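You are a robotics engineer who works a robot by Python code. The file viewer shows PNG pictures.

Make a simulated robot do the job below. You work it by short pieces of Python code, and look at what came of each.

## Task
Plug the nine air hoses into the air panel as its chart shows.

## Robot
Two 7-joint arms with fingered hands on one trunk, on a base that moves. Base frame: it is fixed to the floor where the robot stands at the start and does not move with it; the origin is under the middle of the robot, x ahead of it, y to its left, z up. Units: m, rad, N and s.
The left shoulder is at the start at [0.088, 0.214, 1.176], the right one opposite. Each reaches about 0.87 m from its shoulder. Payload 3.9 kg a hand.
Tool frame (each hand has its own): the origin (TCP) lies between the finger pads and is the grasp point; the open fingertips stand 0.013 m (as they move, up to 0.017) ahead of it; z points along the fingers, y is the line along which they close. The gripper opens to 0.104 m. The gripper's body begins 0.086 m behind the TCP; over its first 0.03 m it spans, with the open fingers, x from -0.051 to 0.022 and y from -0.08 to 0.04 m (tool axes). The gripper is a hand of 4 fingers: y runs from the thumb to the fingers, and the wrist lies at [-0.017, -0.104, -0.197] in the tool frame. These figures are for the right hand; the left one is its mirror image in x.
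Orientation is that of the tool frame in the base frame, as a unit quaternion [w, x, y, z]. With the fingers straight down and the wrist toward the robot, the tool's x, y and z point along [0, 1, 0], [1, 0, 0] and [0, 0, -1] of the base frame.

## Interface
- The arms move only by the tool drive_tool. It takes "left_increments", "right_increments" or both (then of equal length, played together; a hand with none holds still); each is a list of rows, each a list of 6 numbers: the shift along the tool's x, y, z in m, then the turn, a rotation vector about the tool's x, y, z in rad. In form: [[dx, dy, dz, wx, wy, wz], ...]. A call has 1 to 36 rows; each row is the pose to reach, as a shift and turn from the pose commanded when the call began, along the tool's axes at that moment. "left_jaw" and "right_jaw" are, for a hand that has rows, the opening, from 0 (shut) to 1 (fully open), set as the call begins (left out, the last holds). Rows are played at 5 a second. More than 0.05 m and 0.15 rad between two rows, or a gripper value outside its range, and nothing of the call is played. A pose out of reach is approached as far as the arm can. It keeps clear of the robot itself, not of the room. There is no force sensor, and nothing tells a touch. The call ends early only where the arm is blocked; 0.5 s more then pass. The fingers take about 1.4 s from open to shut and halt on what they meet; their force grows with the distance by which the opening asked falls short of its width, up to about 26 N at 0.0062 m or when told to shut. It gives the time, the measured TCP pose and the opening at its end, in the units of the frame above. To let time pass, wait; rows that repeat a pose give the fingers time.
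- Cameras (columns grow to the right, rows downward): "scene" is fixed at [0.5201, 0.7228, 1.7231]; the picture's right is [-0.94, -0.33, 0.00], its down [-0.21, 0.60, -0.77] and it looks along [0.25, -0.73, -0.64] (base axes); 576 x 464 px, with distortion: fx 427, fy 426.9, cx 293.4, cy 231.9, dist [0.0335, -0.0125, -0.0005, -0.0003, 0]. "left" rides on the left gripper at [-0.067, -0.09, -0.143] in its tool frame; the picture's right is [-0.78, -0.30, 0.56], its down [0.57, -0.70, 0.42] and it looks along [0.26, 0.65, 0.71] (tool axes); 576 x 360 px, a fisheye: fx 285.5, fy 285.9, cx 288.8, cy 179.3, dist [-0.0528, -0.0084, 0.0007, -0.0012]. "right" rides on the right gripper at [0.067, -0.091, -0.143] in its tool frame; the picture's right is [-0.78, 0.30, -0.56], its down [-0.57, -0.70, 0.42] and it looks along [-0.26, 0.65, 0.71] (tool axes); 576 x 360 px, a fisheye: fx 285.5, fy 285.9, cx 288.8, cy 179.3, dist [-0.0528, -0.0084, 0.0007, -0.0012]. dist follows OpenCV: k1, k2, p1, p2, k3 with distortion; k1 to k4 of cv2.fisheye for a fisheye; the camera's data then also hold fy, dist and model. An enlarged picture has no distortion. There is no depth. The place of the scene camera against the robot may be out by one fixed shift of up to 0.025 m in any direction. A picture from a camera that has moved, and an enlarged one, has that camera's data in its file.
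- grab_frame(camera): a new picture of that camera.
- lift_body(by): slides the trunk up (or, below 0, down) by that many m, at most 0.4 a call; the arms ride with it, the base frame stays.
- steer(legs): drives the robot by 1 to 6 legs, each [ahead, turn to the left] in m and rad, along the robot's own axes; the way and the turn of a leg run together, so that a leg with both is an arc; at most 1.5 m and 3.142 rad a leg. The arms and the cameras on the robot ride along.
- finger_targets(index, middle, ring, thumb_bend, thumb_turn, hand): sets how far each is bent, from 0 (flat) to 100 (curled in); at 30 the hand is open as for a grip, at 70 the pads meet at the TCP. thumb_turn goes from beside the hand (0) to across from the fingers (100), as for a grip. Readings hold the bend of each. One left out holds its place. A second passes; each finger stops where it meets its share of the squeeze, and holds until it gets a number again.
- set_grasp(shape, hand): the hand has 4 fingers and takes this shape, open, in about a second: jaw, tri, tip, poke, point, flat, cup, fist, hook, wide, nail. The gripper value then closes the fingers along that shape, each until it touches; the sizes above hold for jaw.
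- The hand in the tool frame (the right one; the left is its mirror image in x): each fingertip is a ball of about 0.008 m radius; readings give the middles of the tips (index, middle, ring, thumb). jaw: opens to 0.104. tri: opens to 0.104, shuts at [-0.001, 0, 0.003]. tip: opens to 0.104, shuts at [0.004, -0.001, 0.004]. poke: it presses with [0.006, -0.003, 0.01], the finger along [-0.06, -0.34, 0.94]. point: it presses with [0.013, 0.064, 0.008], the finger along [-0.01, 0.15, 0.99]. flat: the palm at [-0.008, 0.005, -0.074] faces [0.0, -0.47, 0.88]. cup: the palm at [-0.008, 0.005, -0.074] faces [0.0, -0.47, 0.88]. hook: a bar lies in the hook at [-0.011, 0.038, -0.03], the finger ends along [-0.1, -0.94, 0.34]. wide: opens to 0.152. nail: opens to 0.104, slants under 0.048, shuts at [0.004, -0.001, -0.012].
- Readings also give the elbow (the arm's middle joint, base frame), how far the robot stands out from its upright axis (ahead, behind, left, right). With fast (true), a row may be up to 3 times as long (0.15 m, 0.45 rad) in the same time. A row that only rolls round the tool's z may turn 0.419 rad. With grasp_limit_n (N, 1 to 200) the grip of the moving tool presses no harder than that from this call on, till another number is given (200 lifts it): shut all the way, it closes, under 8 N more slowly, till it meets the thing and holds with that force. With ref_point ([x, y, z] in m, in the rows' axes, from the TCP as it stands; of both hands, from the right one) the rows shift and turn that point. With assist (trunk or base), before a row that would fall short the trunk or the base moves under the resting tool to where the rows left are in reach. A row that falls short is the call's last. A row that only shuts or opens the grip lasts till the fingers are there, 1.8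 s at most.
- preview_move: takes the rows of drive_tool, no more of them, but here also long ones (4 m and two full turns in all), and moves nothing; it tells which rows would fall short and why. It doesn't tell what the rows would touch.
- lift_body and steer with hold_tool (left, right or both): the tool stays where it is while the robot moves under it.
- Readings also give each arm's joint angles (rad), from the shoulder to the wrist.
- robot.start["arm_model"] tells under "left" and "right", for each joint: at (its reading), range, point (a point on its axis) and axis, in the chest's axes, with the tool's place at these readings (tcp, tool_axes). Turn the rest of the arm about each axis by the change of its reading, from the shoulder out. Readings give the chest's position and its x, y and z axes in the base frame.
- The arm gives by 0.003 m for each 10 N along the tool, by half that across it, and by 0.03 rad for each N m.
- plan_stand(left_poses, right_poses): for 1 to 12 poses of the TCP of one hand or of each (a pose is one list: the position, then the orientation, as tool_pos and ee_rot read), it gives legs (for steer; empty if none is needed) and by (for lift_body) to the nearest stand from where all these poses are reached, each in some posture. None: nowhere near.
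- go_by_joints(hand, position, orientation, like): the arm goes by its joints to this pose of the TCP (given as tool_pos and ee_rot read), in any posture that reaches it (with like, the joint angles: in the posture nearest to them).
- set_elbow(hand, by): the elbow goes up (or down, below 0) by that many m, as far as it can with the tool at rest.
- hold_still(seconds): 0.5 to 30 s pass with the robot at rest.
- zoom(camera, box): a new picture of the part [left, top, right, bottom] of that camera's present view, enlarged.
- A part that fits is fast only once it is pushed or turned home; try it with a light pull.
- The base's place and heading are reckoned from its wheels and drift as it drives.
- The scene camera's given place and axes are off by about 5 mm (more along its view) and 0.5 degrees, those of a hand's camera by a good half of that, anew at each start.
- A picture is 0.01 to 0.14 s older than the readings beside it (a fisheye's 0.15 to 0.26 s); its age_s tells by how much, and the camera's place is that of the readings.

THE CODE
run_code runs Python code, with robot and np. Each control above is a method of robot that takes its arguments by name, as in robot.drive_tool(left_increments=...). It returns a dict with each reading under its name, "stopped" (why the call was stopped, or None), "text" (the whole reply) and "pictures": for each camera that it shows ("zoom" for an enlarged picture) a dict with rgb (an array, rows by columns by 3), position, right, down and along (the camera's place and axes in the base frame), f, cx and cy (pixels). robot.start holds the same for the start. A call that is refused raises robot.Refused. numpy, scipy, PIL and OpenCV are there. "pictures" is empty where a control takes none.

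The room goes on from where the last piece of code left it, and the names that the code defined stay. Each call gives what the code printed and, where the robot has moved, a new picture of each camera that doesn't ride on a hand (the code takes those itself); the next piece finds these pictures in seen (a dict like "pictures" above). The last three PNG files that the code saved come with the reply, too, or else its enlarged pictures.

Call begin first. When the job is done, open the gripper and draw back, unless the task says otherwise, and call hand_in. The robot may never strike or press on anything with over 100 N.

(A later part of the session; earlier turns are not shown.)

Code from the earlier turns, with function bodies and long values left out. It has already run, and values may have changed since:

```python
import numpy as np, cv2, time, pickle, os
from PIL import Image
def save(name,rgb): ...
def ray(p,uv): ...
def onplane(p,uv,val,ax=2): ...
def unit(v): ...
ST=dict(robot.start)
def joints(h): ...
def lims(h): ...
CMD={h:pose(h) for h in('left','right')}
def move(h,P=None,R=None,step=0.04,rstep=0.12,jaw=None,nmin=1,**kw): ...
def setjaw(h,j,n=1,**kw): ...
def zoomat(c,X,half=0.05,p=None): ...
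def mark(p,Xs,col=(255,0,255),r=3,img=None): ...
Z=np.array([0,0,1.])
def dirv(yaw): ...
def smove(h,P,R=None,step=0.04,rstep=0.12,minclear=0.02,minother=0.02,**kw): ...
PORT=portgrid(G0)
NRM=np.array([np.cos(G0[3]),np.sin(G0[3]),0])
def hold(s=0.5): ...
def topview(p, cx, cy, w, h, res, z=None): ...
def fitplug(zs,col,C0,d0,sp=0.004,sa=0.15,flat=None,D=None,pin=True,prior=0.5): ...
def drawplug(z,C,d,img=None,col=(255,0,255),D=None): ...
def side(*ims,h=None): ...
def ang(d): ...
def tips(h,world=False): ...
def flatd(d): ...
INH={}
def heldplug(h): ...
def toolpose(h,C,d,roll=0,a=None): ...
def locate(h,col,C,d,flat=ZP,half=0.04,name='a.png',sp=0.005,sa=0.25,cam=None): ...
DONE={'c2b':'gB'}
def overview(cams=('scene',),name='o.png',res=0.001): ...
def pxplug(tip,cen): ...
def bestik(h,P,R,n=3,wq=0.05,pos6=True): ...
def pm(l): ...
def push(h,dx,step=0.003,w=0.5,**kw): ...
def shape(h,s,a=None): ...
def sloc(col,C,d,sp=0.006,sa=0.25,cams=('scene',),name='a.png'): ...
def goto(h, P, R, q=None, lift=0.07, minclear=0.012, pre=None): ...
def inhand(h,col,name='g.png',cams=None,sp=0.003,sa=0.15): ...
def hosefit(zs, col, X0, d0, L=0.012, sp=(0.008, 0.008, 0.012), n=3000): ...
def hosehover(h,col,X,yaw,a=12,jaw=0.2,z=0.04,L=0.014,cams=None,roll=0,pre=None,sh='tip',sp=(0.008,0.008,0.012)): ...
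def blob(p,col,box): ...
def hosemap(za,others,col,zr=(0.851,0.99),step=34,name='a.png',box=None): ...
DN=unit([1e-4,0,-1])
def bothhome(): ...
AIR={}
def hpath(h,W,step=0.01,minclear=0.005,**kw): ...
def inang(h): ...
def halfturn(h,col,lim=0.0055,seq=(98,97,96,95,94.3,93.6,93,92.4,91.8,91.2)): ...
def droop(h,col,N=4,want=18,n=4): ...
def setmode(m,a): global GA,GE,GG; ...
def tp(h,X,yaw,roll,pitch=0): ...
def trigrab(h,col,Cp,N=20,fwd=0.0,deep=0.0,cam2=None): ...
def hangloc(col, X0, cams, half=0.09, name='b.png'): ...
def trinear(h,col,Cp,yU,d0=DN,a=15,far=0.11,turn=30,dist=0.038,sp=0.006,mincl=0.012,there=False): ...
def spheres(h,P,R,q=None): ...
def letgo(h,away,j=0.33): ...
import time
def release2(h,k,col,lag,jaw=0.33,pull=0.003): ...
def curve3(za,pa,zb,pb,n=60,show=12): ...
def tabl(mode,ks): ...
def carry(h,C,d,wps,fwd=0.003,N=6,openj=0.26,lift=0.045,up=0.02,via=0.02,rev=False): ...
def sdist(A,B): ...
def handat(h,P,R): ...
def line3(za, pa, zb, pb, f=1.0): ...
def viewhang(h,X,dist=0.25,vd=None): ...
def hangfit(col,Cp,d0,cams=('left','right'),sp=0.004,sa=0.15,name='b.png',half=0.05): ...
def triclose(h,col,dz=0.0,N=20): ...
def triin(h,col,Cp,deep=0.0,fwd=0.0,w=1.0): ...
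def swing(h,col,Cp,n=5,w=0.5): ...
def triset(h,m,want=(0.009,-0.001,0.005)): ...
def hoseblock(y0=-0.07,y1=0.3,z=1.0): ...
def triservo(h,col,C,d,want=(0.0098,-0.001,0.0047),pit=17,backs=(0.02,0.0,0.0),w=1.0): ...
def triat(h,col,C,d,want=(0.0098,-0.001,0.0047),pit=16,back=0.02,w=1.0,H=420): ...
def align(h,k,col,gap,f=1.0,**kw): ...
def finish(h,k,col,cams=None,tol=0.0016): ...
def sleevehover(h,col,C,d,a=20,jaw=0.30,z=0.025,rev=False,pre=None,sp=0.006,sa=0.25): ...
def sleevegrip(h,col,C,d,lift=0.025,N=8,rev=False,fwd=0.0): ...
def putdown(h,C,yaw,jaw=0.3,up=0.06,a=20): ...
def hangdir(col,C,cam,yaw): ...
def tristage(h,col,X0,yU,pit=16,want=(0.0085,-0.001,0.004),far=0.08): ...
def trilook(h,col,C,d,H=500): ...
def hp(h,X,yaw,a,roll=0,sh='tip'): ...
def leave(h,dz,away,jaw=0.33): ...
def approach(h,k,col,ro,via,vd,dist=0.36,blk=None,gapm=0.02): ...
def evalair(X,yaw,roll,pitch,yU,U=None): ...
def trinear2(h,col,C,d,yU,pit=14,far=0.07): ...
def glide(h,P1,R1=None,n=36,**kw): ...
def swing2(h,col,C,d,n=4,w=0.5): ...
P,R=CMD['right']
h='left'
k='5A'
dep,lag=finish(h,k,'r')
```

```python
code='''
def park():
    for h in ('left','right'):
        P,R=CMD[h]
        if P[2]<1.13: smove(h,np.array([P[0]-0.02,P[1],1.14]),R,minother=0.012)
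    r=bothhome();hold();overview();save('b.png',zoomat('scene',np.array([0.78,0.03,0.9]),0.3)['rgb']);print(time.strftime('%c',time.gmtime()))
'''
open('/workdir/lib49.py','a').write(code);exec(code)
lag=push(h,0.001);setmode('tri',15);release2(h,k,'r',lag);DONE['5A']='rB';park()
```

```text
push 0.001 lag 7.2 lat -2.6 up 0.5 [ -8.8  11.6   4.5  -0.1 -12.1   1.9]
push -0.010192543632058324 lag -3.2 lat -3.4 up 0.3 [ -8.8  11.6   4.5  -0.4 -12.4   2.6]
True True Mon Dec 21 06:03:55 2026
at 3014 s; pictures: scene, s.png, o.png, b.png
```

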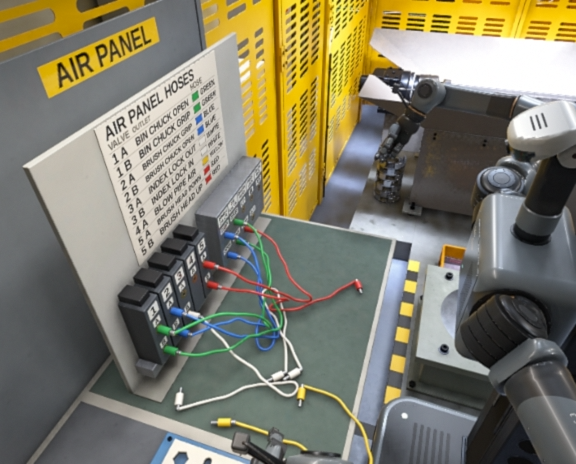

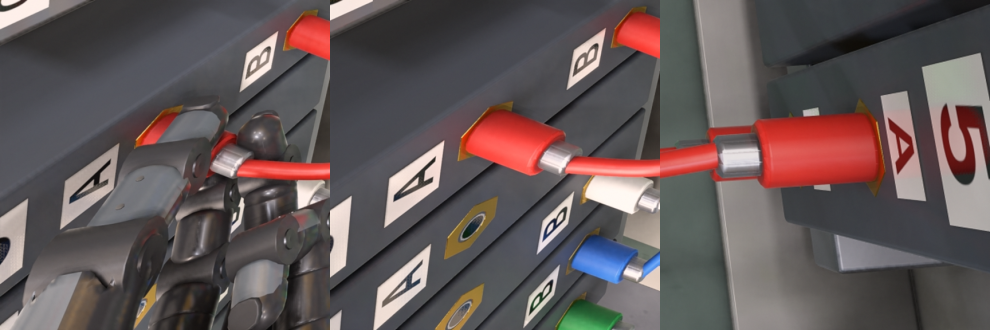

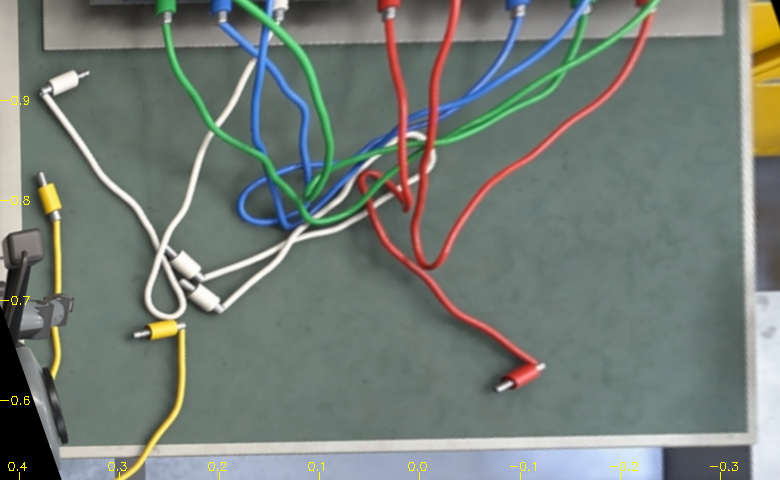

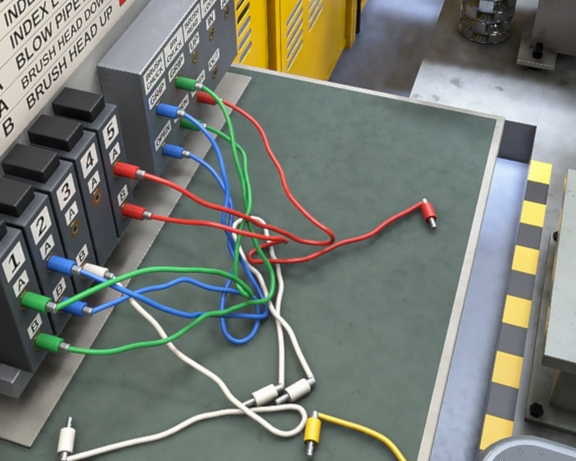

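```python
h='right';C,d=sloc('r',*pxplug((498,390),(521,377)),name=None);yw=ang(d)[0]
for a_ in (0,8,16,24):
    o=[hp(h,C+Z*z_,yw,a_,sh='nail') for z_ in (0,0.04)];print(a_,[None if x is None else x[1:] for x in o])
for X_,y_,ro in (((0.66,-0.15,0.94),90,20),((0.68,-0.19,0.94),85,20),((0.70,-0.2,0.95),80,20)):
    o=hp(h,X_,y_,12,ro);print(X_,None if o is None else o[1:])
```

```text
plug [ 0.6229 -0.0997  0.86  ] (119.7, -0.9) score 44.7
0 [None, None]
8 [(0.03, 0.034), None]
16 [(0.06, 0.034), (0.03, 0.074)]
24 [(0.13, 0.033), (0.08, 0.073)]
(0.66, -0.15, 0.94) (0.22, 0.14)
(0.68, -0.19, 0.94) (0.28, 0.14)
(0.7, -0.2, 0.95) (0.34, 0.15)
at 3014 s; pictures: 4872_zoom.png
```

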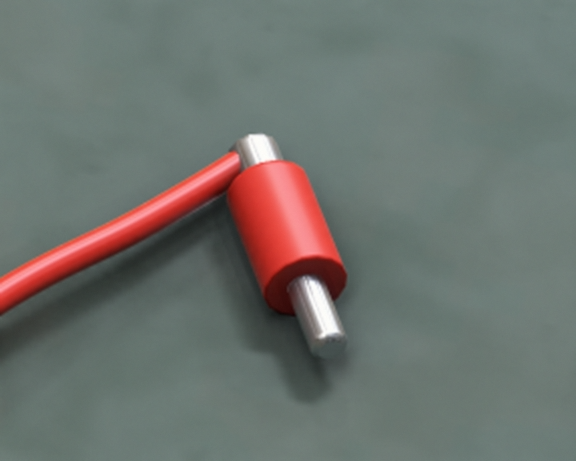

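```python
print([hp(h,C+Z*z_,105,26,sh='nail')[1:] for z_ in (0,0.04,0.08)])
shape(h,'nail',26);setjaw(h,0.30);P,R=toolpose(h,C,dirv(105),0);print(goto(h,P+Z*0.025,R,minclear=0.006));hold();C,d,_=locate(h,'r',C,d,half=0.06)
```

```text
Traceback (most recent call last):
  File "code391", line 1, in <module>
    print([hp(h,C+Z*z_,105,26,sh='nail')[1:] for z_ in (0,0.04,0.08)])
           ~~~~~~~~~~~~~~~~~~~~~~~~~~~~~^^^^
TypeError: 'NoneType' object is not subscriptable
at 3014 s; pictures: none, as the robot has not moved
```

```python
for yw in (105,120,132):
  for a_ in (10,22,33):
    o=[hp(h,C+Z*z_,yw,a_,sh='nail') for z_ in (0,0.03)];print(yw,a_,[None if x is None else x[1] for x in o])
setmode('nail',24);P,R=toolpose(h,C,dirv(120),0);q=bestik(h,P,R);print(q,lims(h))
o=hp('left',C,-60,15,sh='nail');print(o[1:])
```

```text
105 10 [None, None]
105 22 [0.03, None]
105 33 [0.06, 0.08]
120 10 [0.03, None]
120 22 [0.11, 0.07]
120 33 [0.21, 0.16]
132 10 [0.09, 0.06]
132 22 [0.21, 0.17]
132 33 [None, 0.05]
[ 0.9468  1.6424 -1.3329  2.3838 -1.9881  0.4712 -2.1732] (array([-1.1519, -0.4014, -2.5656,  0.0349, -2.8623, -2.0071, -3.002 ]), array([2.9671, 2.5656, 2.5656, 2.5133, 2.8623, 2.0071, 3.002 ]))
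(0.58, 0.034)
at 3014 s; pictures: none, as the robot has not moved
```

```python
shape(h,'nail',29);setjaw(h,0.30);P,R=toolpose(h,C,dirv(123),0);print(goto(h,P+Z*0.025,R,minclear=0.006,lift=0.04));hold();C,d,_=locate(h,'r',C,d,half=0.06);print(joints(h))
```

```text
True
plug [ 0.629  -0.1035  0.86  ] (118.6, -1.9) score 37.2
[ 1.36   1.696 -1.819  2.342 -1.559  0.293 -2.585]
at 3023 s; pictures: scene, a.png
```

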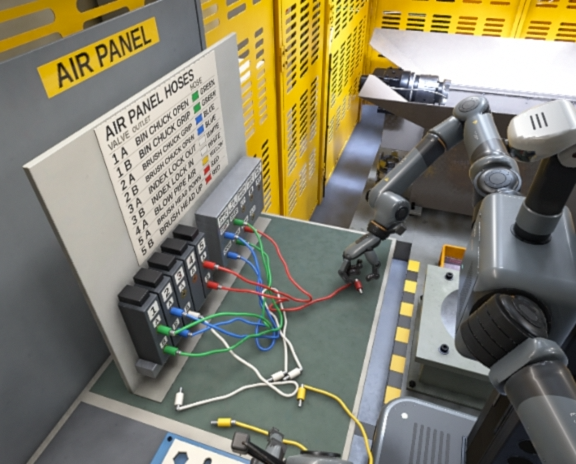

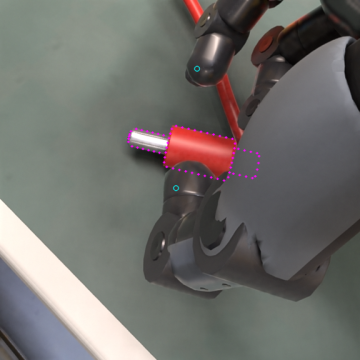

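```python
s=sleevegrip(h,'r',C,d,lift=0.02,N=10,fwd=0.003)
if s>15:
    print(hpath(h,[((0.665,-0.15,0.91),115,10,0),((0.70,-0.20,0.955),100,20,0)],step=0.008));hold();inhand(h,'r',sa=0.3)
    X=np.array([0.74,-0.10,0.90]);zs_=zoomat('scene',X,0.12);zr=zoomat('right',X,0.10);zl=zoomat('left',X,0.12)
    G=hosemap(zs_,[zr,zl],'r',zr=(0.851,0.96),step=40);a=np.array(Image.open('a.png'));save('a.png',side(a,zr['rgb'],h=450));print(heldplug(h))
```

```text
touch lag [np.float64(1.1), np.float64(1.1)] tips z [0.8622 0.862 ]
width 0.0098 0.0096
inhand [  1.8  -0.1 -12.9] [ 0.93 -0.14  0.34] score 39 tips [  8.2  10.4 -11.4  -1.5 -15.2 -14. ]
moved True
True
inhand [  2.9   1.4 -14.8] [ 0.9  -0.19  0.39] score 36 tips [  8.2  10.4 -11.4  -1.5 -15.2 -14. ]
0(802,37,906) 1(821,51,927) 2(772,5,913) 3(733,8,890) 4(786,26,889) 5(747,17,873) 6(820,18,942) 7(767,21,875) 8(756,-19,935) 9(807,-35,905) 10(758,-121,898) 11(768,-105,885) 12(810,1,898) 13(823,-55,914) 14(752,13,907)
(array([ 0.7046, -0.2034,  0.9567]), array([-0.2034,  0.9781, -0.0444]))
at 3035 s; pictures: scene, g.png, a.png
```

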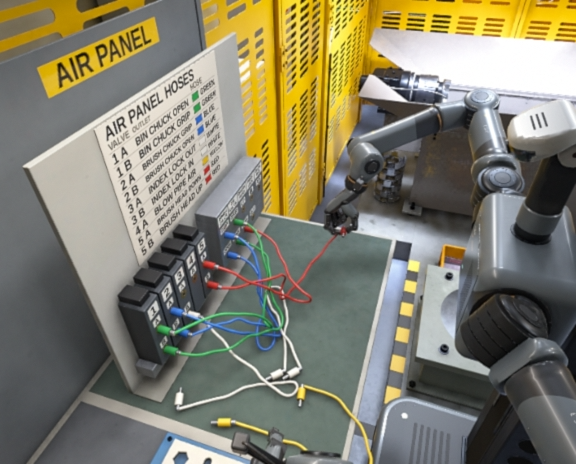

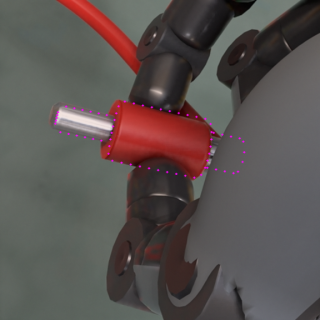

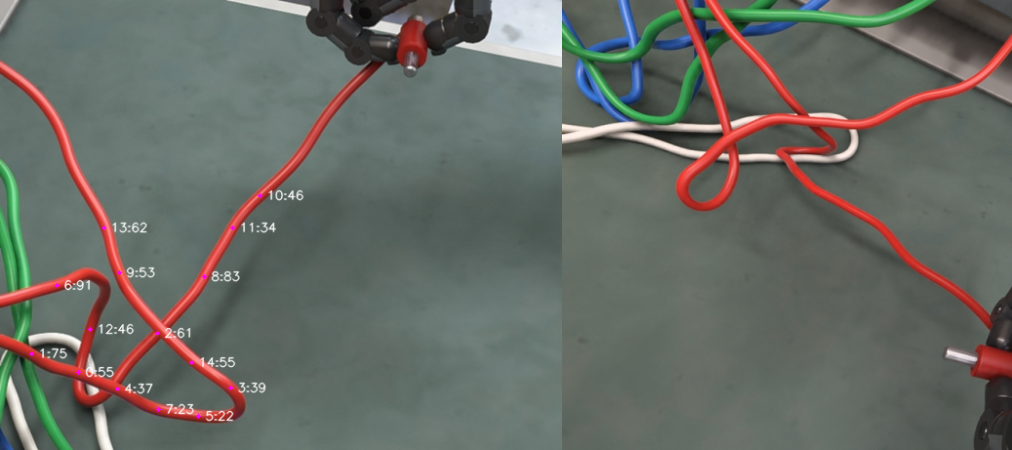

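```python
X=np.array([0.748,-0.140,0.909])
X1,d1=hosehover('left','r',X,-112,a=22,jaw=0.2,z=0.04,cams=['left','right'],sp=(0.006,0.006,0.008),L=0.02)
```

```text
NOT MOVED {'err': np.float64(0.0), 'marg': 0.18, 'clear': (0.074, (2, 2)), 'other': 0.007, 'jump': 0.2, 'q': array([ 1.74,  0.71, -1.52,  1.78, -1.93,  0.9 , -1.52])}
at 3038 s; pictures: scene
```

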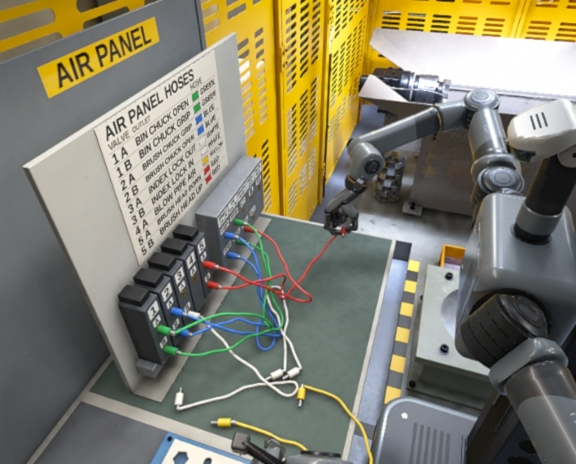

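```python
X=np.array([0.753,-0.131,0.904]);Rs=spheres('right',*CMD['right'],joints('right'))
for a_ in (22,32):
    print(a_,[round(sdist(hp('left',X+Z*z_,-112,a_)[0],Rs),3) for z_ in (0,0.04,0.1)])
X1,d1=hosehover('left','r',X,-114,a=32,jaw=0.2,z=0.035,cams=['left','right'],sp=(0.006,0.006,0.008),L=0.02)
```

```text
22 [0.037, 0.015, 0.027]
32 [0.057, 0.042, 0.052]
hose [ 0.7556 -0.1322  0.8925] (-110.0, 4.6) score -1.0
at 3045 s; pictures: scene, a.png
```

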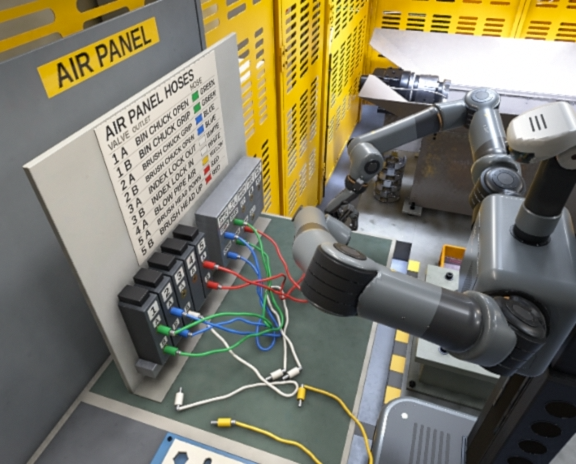

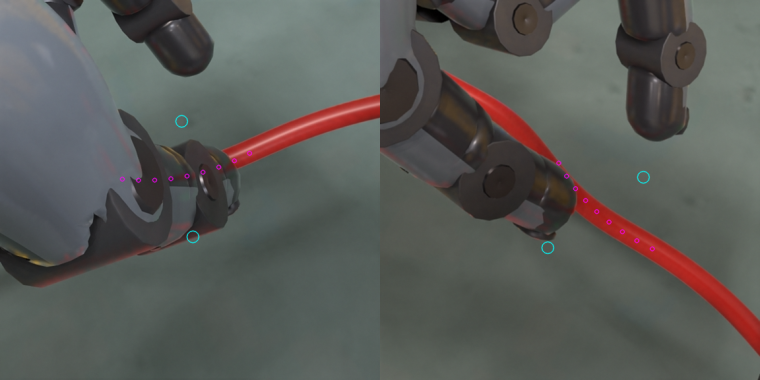

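```python
Xa=np.array([0.744,-0.153,0.915]);zs=[zoomat(c,Xa,0.05) for c in ('left','right')]
X2,d2,s,Xs=hosefit(zs,'r',Xa,unit(dirv(-114)+Z*0.5),0.014,(0.006,0.006,0.01));print(X2,ang(d2),s,X2-d2*0.022,[unit(Xa-z['position']).round(2) for z in zs])
save('a.png',side(*[mark(z_,Xs,r=3) for z_ in zs],h=380))
```

```text
[ 0.7491 -0.1662  0.895 ] (-113.2, 33.1) 2.2323185839045565 [ 0.7564 -0.1493  0.883 ] [array([ 0.31, -0.28, -0.91]), array([ 0.31,  0.1 , -0.95])]
at 3045 s; pictures: a.png
```

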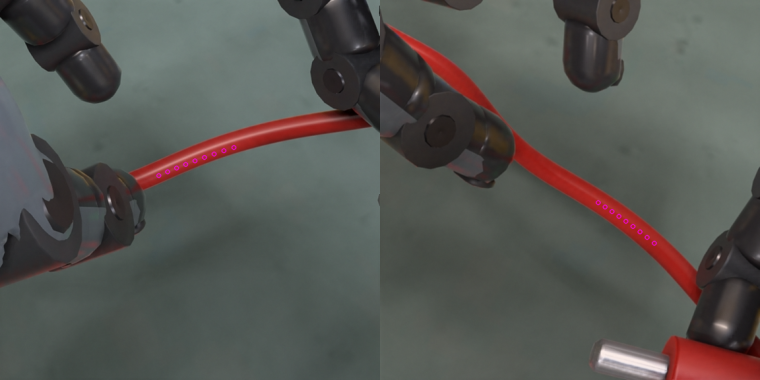

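```python
setmode('tip',32);X=np.array([0.7535,-0.135,0.893]);P,R=toolpose('left',X,dirv(-114),0);move('left',P+Z*0.02,R,step=0.01);move('left',P,R,step=0.007);hold();setjaw('left',0.1);hold()
T=tips('left',True);save('a.png',side(*[mark(zoomat(c,X,0.04),T,(0,255,255),9) for c in ('left','right')],h=450))
```

```text
at 3049 s; pictures: scene, a.png
```

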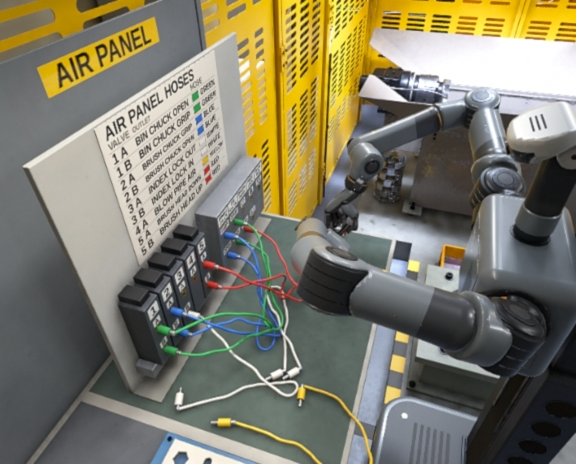

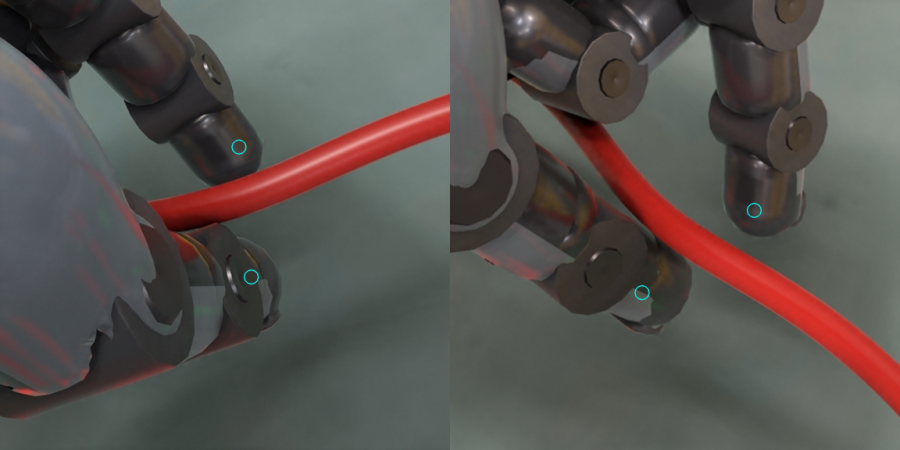

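```python
setjaw('left',0.0,grasp_limit_n=14);hold();move('left',P+Z*0.02,R,step=0.008);hold();print(tips('left').ravel()*1e3)
save('a.png',side(*[zoomat(c,X+Z*0.015,0.045)['rgb'] for c in ('left','right')],h=350))
```

```text
[-7.4  2.3  4.1  2.8 -4.3  2.9]
at 3053 s; pictures: scene, a.png
```

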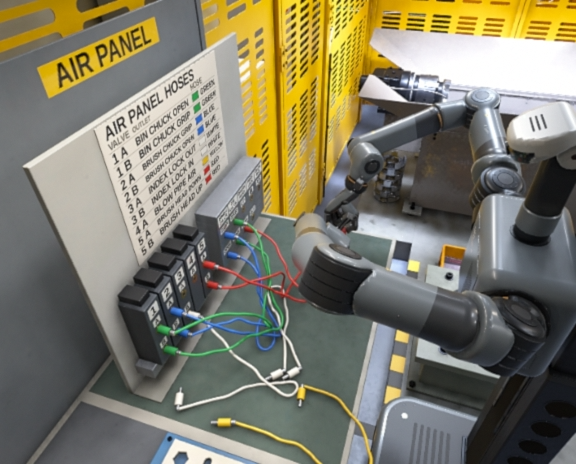

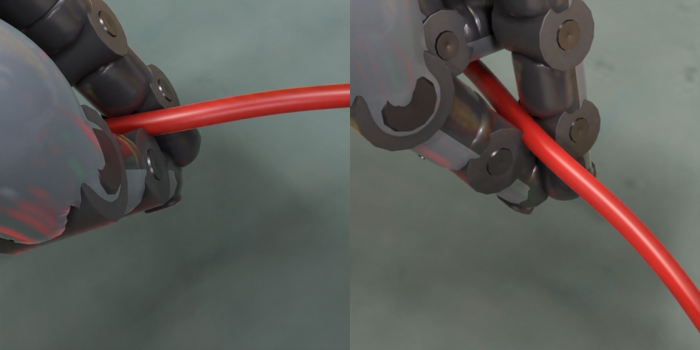

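```python
move('left',P+Z*0.009,R,step=0.008);setjaw('left',0.14);hold();z0=[zoomat(c,X+Z*0.01,0.045)['rgb'] for c in ('left','right')]
setjaw('left',0.0,grasp_limit_n=14);hold();move('left',P+Z*0.024,R,step=0.008);hold();print(tips('left').ravel()*1e3)
save('a.png',side(*z0,*[zoomat(c,X+Z*0.02,0.045)['rgb'] for c in ('left','right')],h=320))
```

```text
[-7.  -1.1  2.4  1.4 -3.4  2.3]
at 3059 s; pictures: scene, a.png
```

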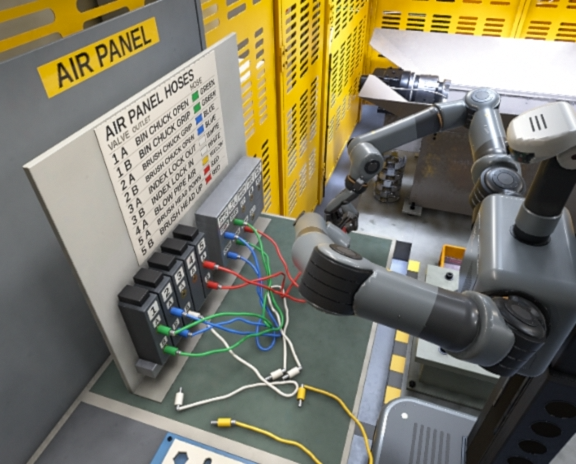

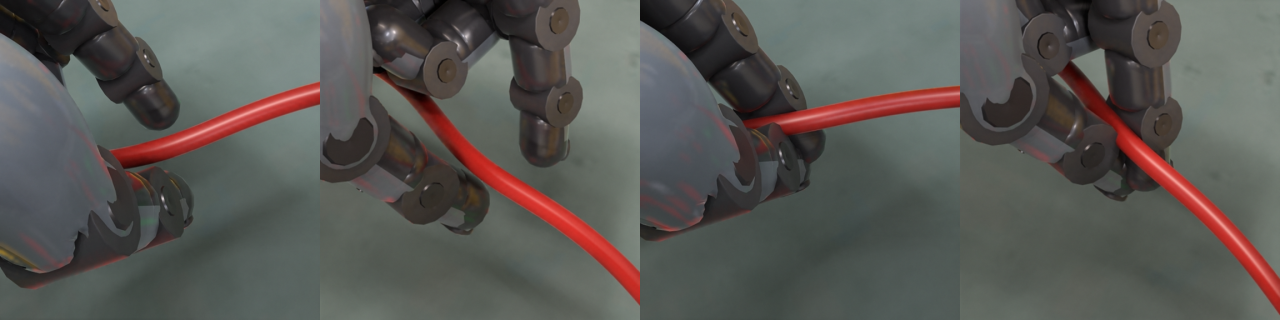

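```python
print(leave('right',0.06,(0.02,-0.16,0.06),jaw=0.4))
print(hpath('left',[((0.73,-0.12,1.0),-105,0,0),((0.745,-0.04,1.14),-90,20,0)],step=0.012));hold(2)
zl=zoomat('left',np.array([0.75,-0.13,1.09]),0.08);save('a.png',side(zl['rgb'],zoomat('scene',np.array([0.78,-0.02,1.0]),0.2)['rgb'],h=450))
```

```text
(True, True, True)
moved True
True
at 3073 s; pictures: scene, a.png
```

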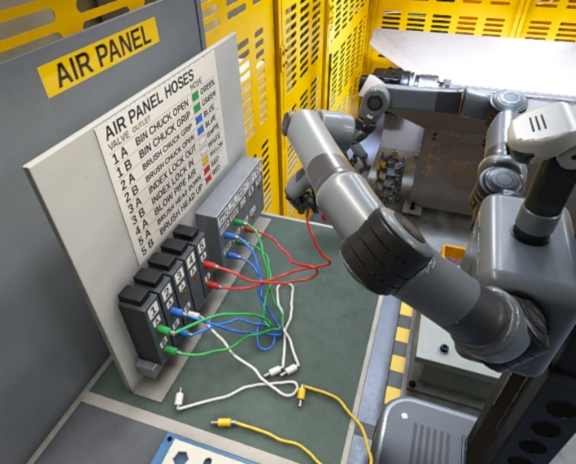

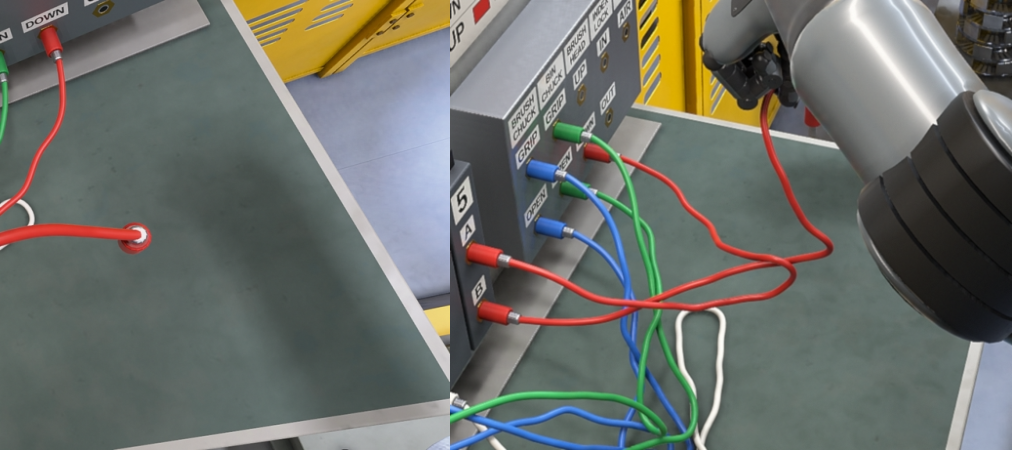

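```python
code='''
def hang1(col,cam,X0,zs=(1.06,1.10,1.14),yaw=-90,half=0.08):
    z=zoomat(cam,X0,half);r=ray(z,blob(z,col,(8,8,568,568)));best=None;z=zoomat(cam,z['position']+r*(zs[1]-z['position'][2])/r[2],0.045)
    for t in (-10,12,35,60):
        for z_ in zs:
            f=fitplug([z],col,z['position']+r*(z_-z['position'][2])/r[2],DN*np.cos(np.radians(t))+dirv(yaw)*np.sin(np.radians(t)),[0.005,0.005,0.012],0.2)
            if best is None or f[2]>best[2]: best=f
    print(' hang1',best[0],best[1].round(2),'%.0f'%best[2]);save('g.png',side(drawplug(z,*best[:2]),h=280));return best[:2]
'''
open('/workdir/lib49.py','a').write(code);exec(code)
Cp,dp=hang1('r','left',np.array([0.75,-0.12,1.09]),zs=(1.07,1.10,1.13))
Cp,dp=trinear2('right','r',Cp,dp,-115,far=0.09)
```

```text
hang1 [ 0.8889 -0.1173  1.0658] [ 0.33 -0.1  -0.94] 30
 both [ 0.895  -0.1179  1.0579] [ 0.35 -0.1  -0.93] 22
  one [ 0.8964 -0.1182  1.058 ] [ 0.31 -0.14 -0.94] 14
  one [ 0.895  -0.1179  1.0579] [ 0.35 -0.1  -0.93] 31
at 3085 s; pictures: scene, g.png, b.png
```

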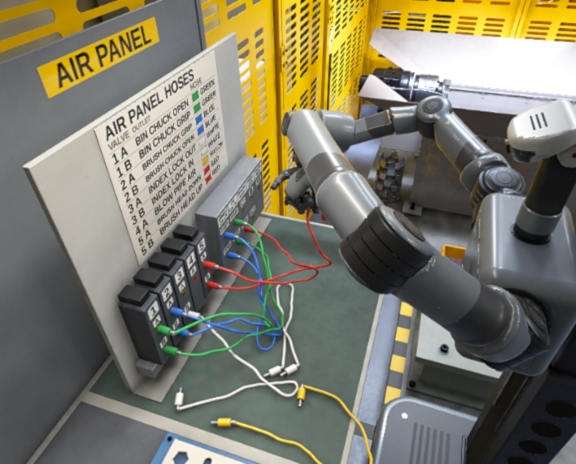

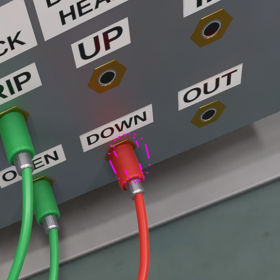

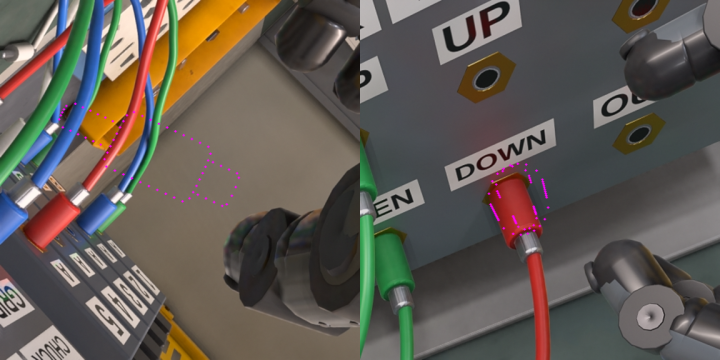

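```python
P,R=CMD['right'];print(smove('right',P+AIR['U']*0.09,R,step=0.02,minother=0.01))
Cp,dp=hang1('r','left',onplane(zl,np.array([136,237])*576/450,1.09),zs=(1.07,1.10,1.13),half=0.03)
```

```text
True
 hang1 [ 0.7396 -0.1185  1.0807] [ 0.09 -0.2  -0.98] 55
at 3087 s; pictures: scene, g.png
```

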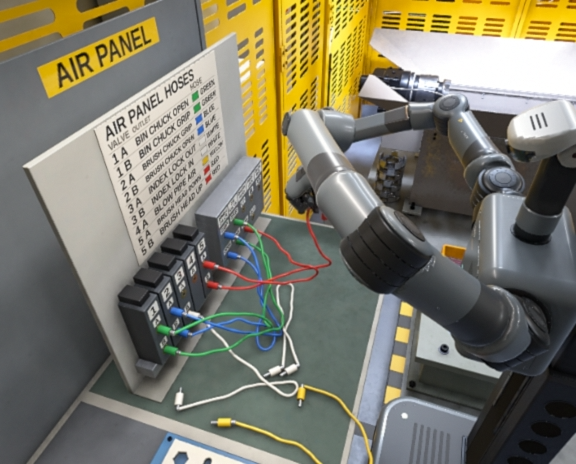

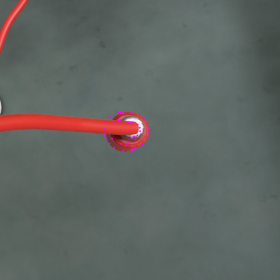

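```python
C_,d_=trinear2('right','r',Cp,unit(dp+DN*0.5),-112,far=0.085)
```

```text
both [ 0.7396 -0.1215  1.0674] [ 0.02 -0.12 -0.99] 44
  one [ 0.7397 -0.1246  1.0668] [ 0.02  0.01 -1.  ] 53
  one [ 0.7408 -0.1207  1.0685] [ 0.06 -0.08 -1.  ] 49
at 3091 s; pictures: scene, b.png
```

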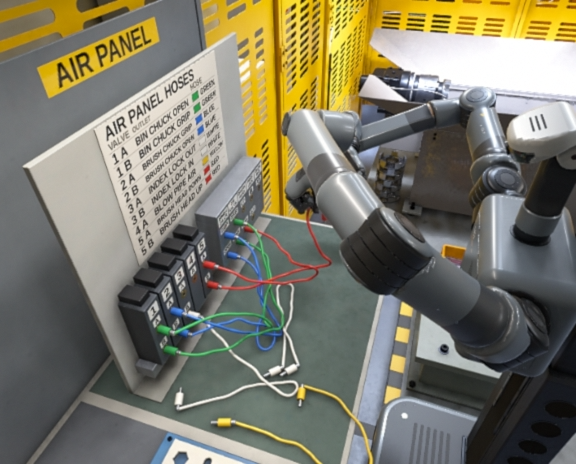

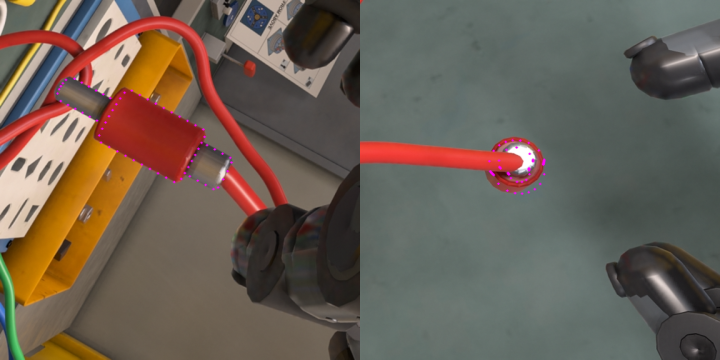

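```python
h='right';Cp=np.array([0.7398,-0.1225,1.067]);dp=unit([0.04,-0.05,-1]);triat(h,'r',Cp,dp,want=(0.006,-0.001,0.005),pit=13);setjaw(h,0.24);hold(1.5);trilook(h,'r',Cp,dp,576)
```

```text
in hand [5.5 2.7 4.3] [0.98 0.01 0.18] 48
  in hand [3.3 1.8 7. ] [ 0.98 -0.04  0.19] 48
  in hand [5.6 2.9 4.6] [0.98 0.01 0.18] 47 ray [-0.32  0.49  0.81]
  in hand [2.1 1.6 7.2] [ 0.98 -0.07  0.2 ] 47 ray [ 0.98 -0.07  0.16]
at 3097 s; pictures: scene, a.png
```

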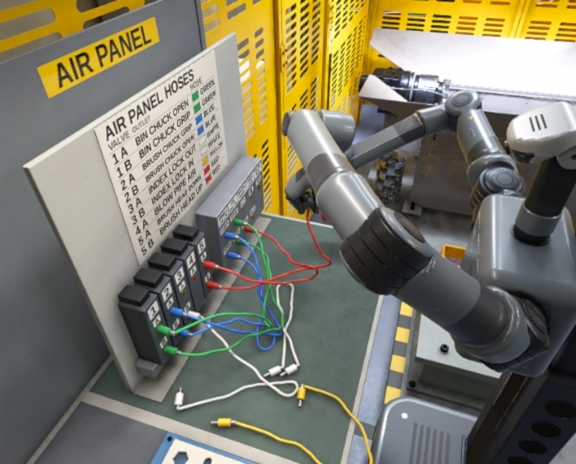

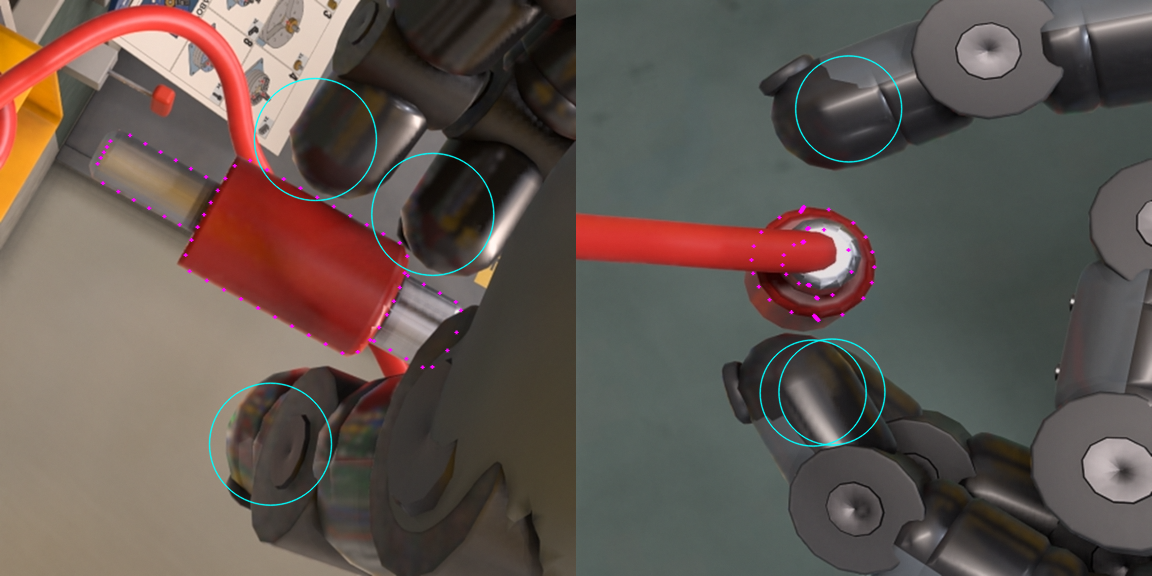

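```python
P,R=CMD[h];move(h,P+R@np.array([-0.0007,0.002,0.0028]),R,nmin=2);hold(0.8);z0=zoomat('left',Cp,0.035)
triclose(h,'r',0.0,N=20);hold(1.5);print(np.array(ST[h+'_fingertips'])[[0,1,3]]*1e3);save('a.png',side(z0['rgb'],*[zoomat(c,Cp,0.035)['rgb'] for c in ('left','right')],h=360))
```

```text
w 0.0077 [[8.0, 13.2, 3.8], [-11.4, 9.1, 2.7], [-0.8, -14.4, 2.9]]
inhand [ 5.6 -0.4  2.6] [ 0.98 -0.07  0.17] score 33 tips [  8.   13.2   3.8  -0.8 -14.4   2.9]
[[  7.7  11.4   5.1]
 [-11.3   8.2   3.4]
 [ -0.8 -14.4   2.9]]
at 3101 s; pictures: scene, g.png, a.png
```

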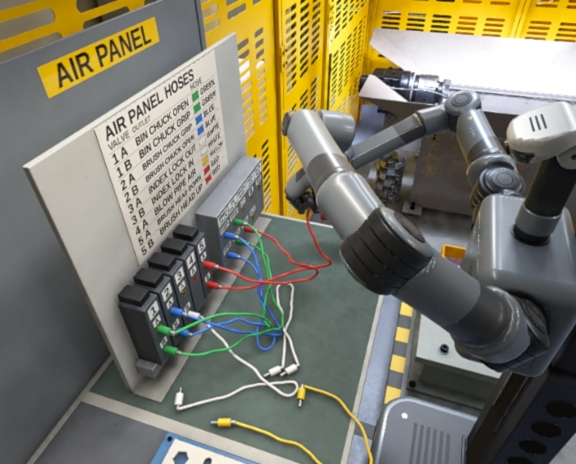

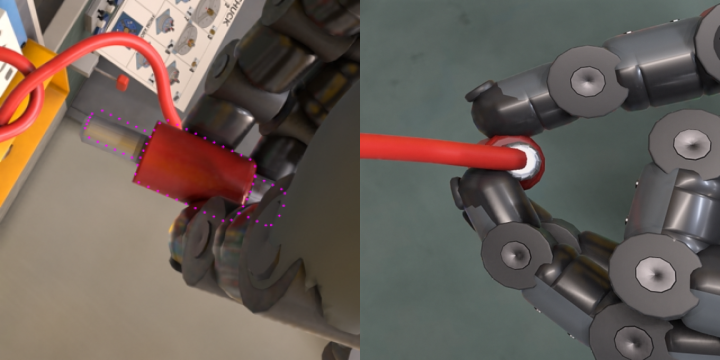

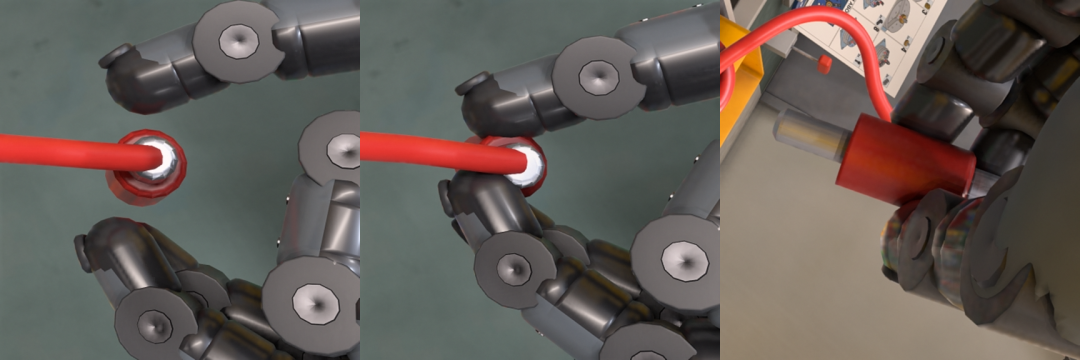

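```python
INH['right']=(np.array([0.006,-0.0005,0.004]),unit([0.93,-0.05,0.36]))
setmode('tip',12);print(letgo('left',(-0.02,0.14,0.03)))
h='right';k='c3t'
print(approach(h,k,'r',27,[((0.80,-0.15,1.08),55),((0.87,-0.14,1.06),30)],[-0.42,0.78,0.46],0.34))
```

```text
True
[  7.7  11.4   5.1 -11.1   8.9   4.3  -1.6 -14.    2.4]
view left cost 0.001 dir [-0.42  0.78  0.46] dist 0.34 q [ 1.33  1.35 -1.35  1.91 -0.71  0.72 -1.28] P [ 0.77  -0.005  1.073]
 reg right [-0.3 -0.5 -0. ] q 0.49; reg left [ 0.3  1.1 -1.5] q 0.55;
 tip gap 16.5 left 2.9 up -1.7 | yaw 4.5 pitch -2.0 | score 40 | inhand [7.6 0.1 5.2] [ 0.9  -0.1   0.42]
True
at 3123 s; pictures: scene, a.png
```

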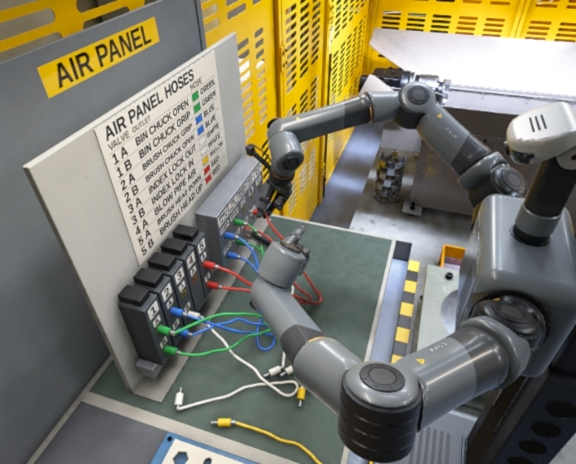

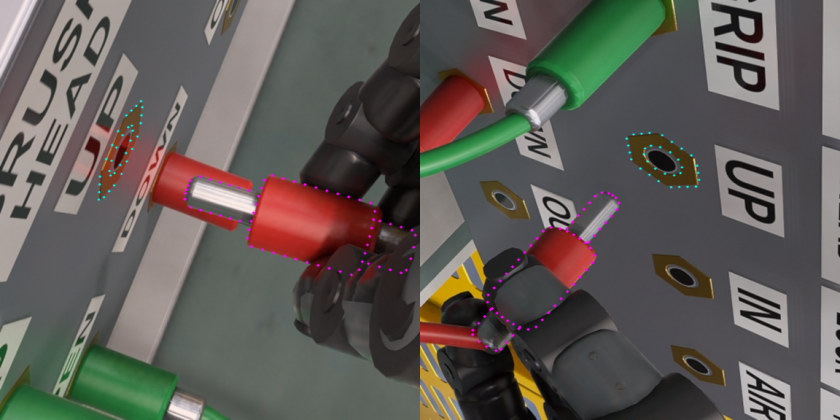

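```python
align(h,k,'r',0.008);dep,lag=finish(h,k,'r',cams=['left'])
a=np.array(Image.open('a.png'));save('a.png',side(a,zoomat('right',PORT[k]-NRM*0.015,0.035)['rgb'],h=380))
```

```text
clear 0.032 (2, 0) home 0.008 (2, 0)
 reg right [-1.1 -0.6 -0.2] q 0.48; reg left [ 0.4  1.1 -1.5] q 0.56;
 tip gap 8.1 left -0.3 up 0.7 | yaw 0.4 pitch -0.1 | score 35 | inhand [8.3 1.1 4.7] [ 0.9  -0.11  0.42]
 clear 0.026 (2, 0) home 0.007 (2, 0)
 reg right [-0.7 -0.7 -0.1] q 0.49; reg left [ 0.3  1.1 -1.6] q 0.47;
 tip gap 3.4 left 0.5 up -0.6 | yaw -0.0 pitch -0.4 | score 35 | inhand [6.7 0.6 6.4] [ 0.9  -0.1   0.42]
entered; lag -0.6 lat 0.8 up 0.9 [  7.7  11.4   5.1  -2.3 -13.    3.5]
 depth 4.9 of 15.7 | left 0.3 up -0.3 | yaw 1.3 pitch -1.5 | score 18
push 0.005 lag 1.1 lat 0.6 up -0.3 [  7.7  11.4   5.1  -2.3 -13.    3.5]
 depth 9.5 of 15.7 | left 0.3 up -0.3 | yaw 1.3 pitch -1.2 | score 18
push 0.005 lag 3.0 lat 0.6 up -0.1 [  7.7  11.4   5.1  -2.5 -12.9   3.2]
 depth 11.2 of 15.7 | left -0.0 up -0.2 | yaw 1.3 pitch -1.0 | score 18
push 0.005 lag 1.7 lat -0.2 up 0.0 [  7.7  11.4   5.1  -2.5 -12.9   3.2]
 depth 18.1 of 15.7 | left 0.7 up 0.4 | yaw 3.0 pitch 0.5 | score 14
at 3131 s; pictures: scene, b.png, a.png
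```

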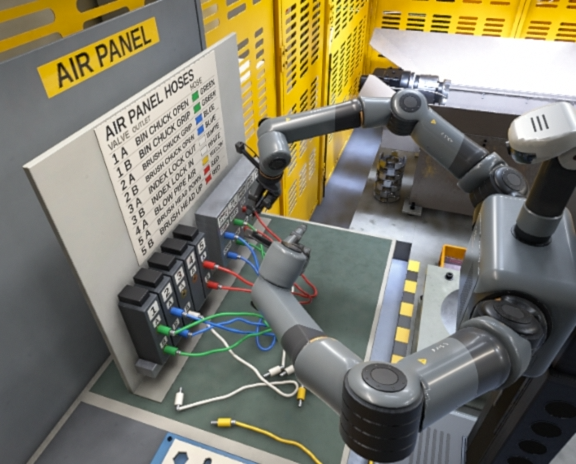

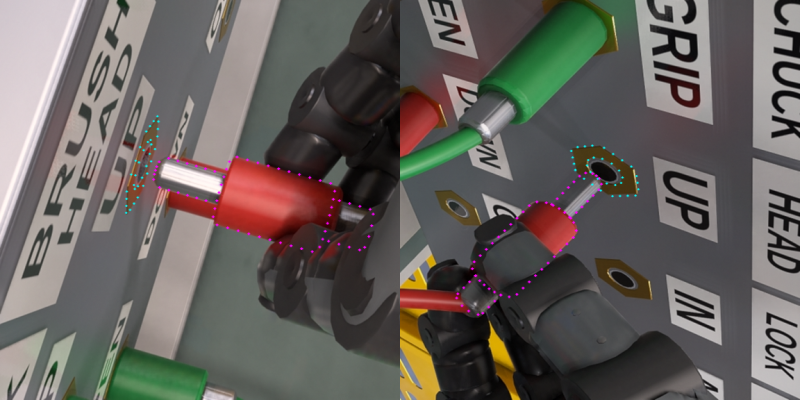

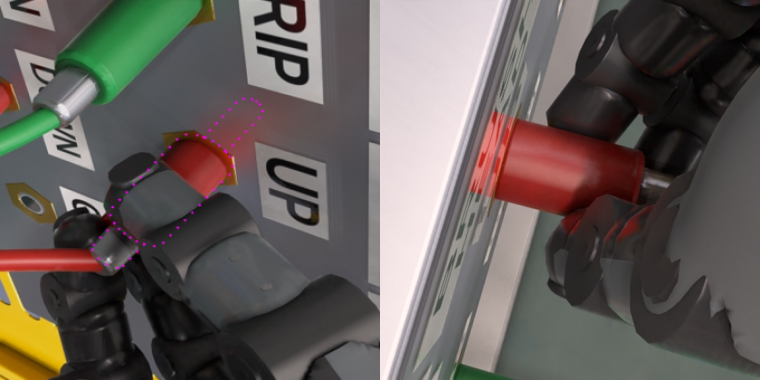

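```python
lag=push(h,0.003);setmode('tri',15);release2(h,k,'r',lag);DONE['c3t']='rA';park()
```

```text
push 0.003 lag 4.4 lat -0.1 up 0.0 [  7.7  11.4   5.1  -2.5 -12.9   3.2]
push -0.007411968787830689 lag -0.9 lat 1.0 up 0.2 [  7.7  11.4   5.1  -3.7 -13.2   3.1]
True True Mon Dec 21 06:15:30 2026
at 3149 s; pictures: scene, s.png, o.png, b.png
```

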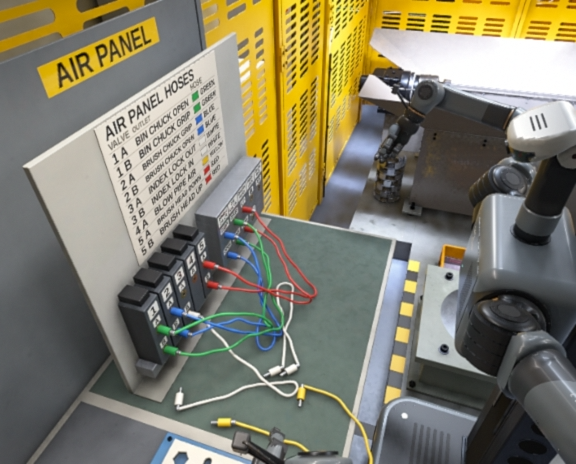

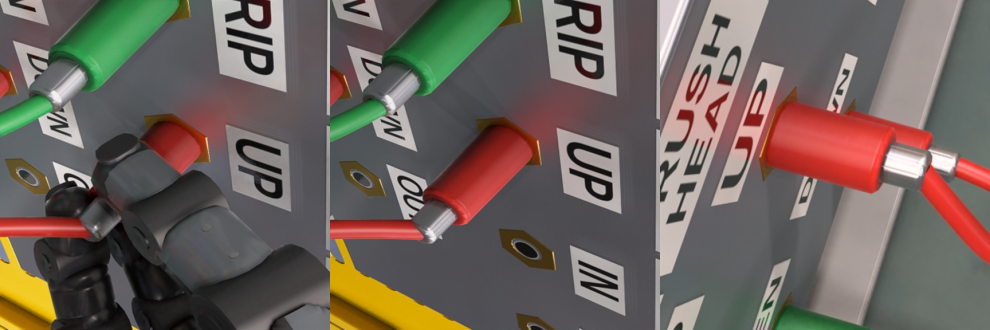

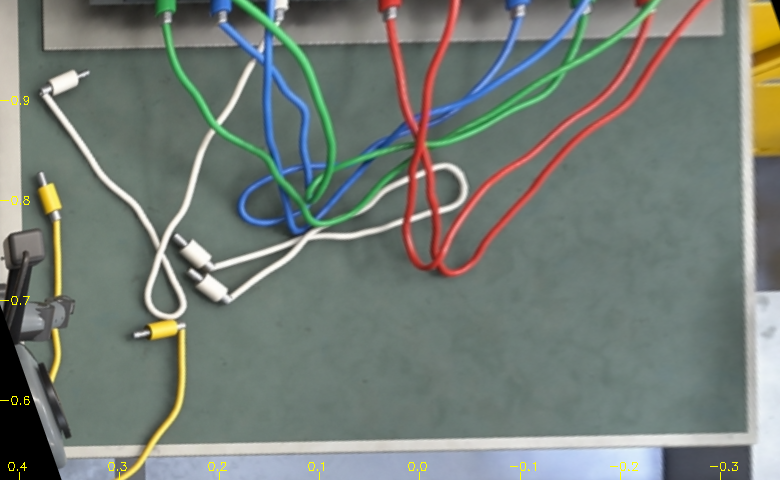

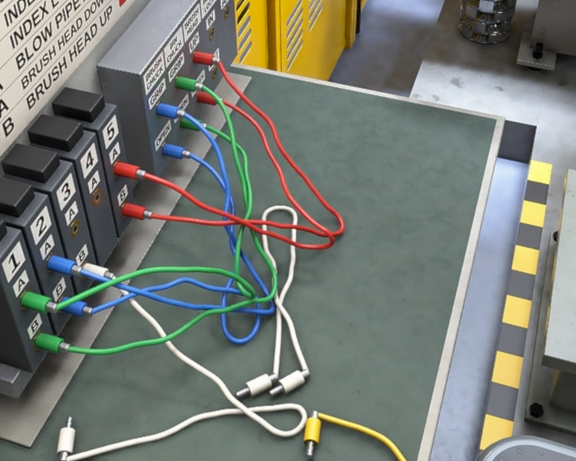

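```python
W1,dW1=sloc('w',*pxplug((177,236),(194,253)),name=None);W2,dW2=sloc('w',*pxplug((191,271),(211,288)),name=None)
h='left';shape(h,'tip',15);setjaw(h,0.21);P,R=toolpose(h,W2,-flatd(dW2),0)
print(goto(h,P+Z*0.05+flatd(dW2)*0.01,R,minclear=0.006));hold()
C,d,_=locate(h,'w',W2,dW2,sp=0.003,sa=0.1,half=0.06)
z=zoomat(h,W2,0.075);im,_=topview(z,W2[0],W2[1],0.14,0.14,0.0003,z=0.857);save('b.png',im)
```

```text
plug [0.745 0.225 0.86 ] (48.4, 0.3) score 33.9
plug [0.7116 0.209  0.86  ] (52.3, -0.1) score 37.0
no ik
False
plug [0.7086 0.2052 0.86  ] (52.3, 0.1) score 27.0
at 3151 s; pictures: scene, a.png, b.png
```

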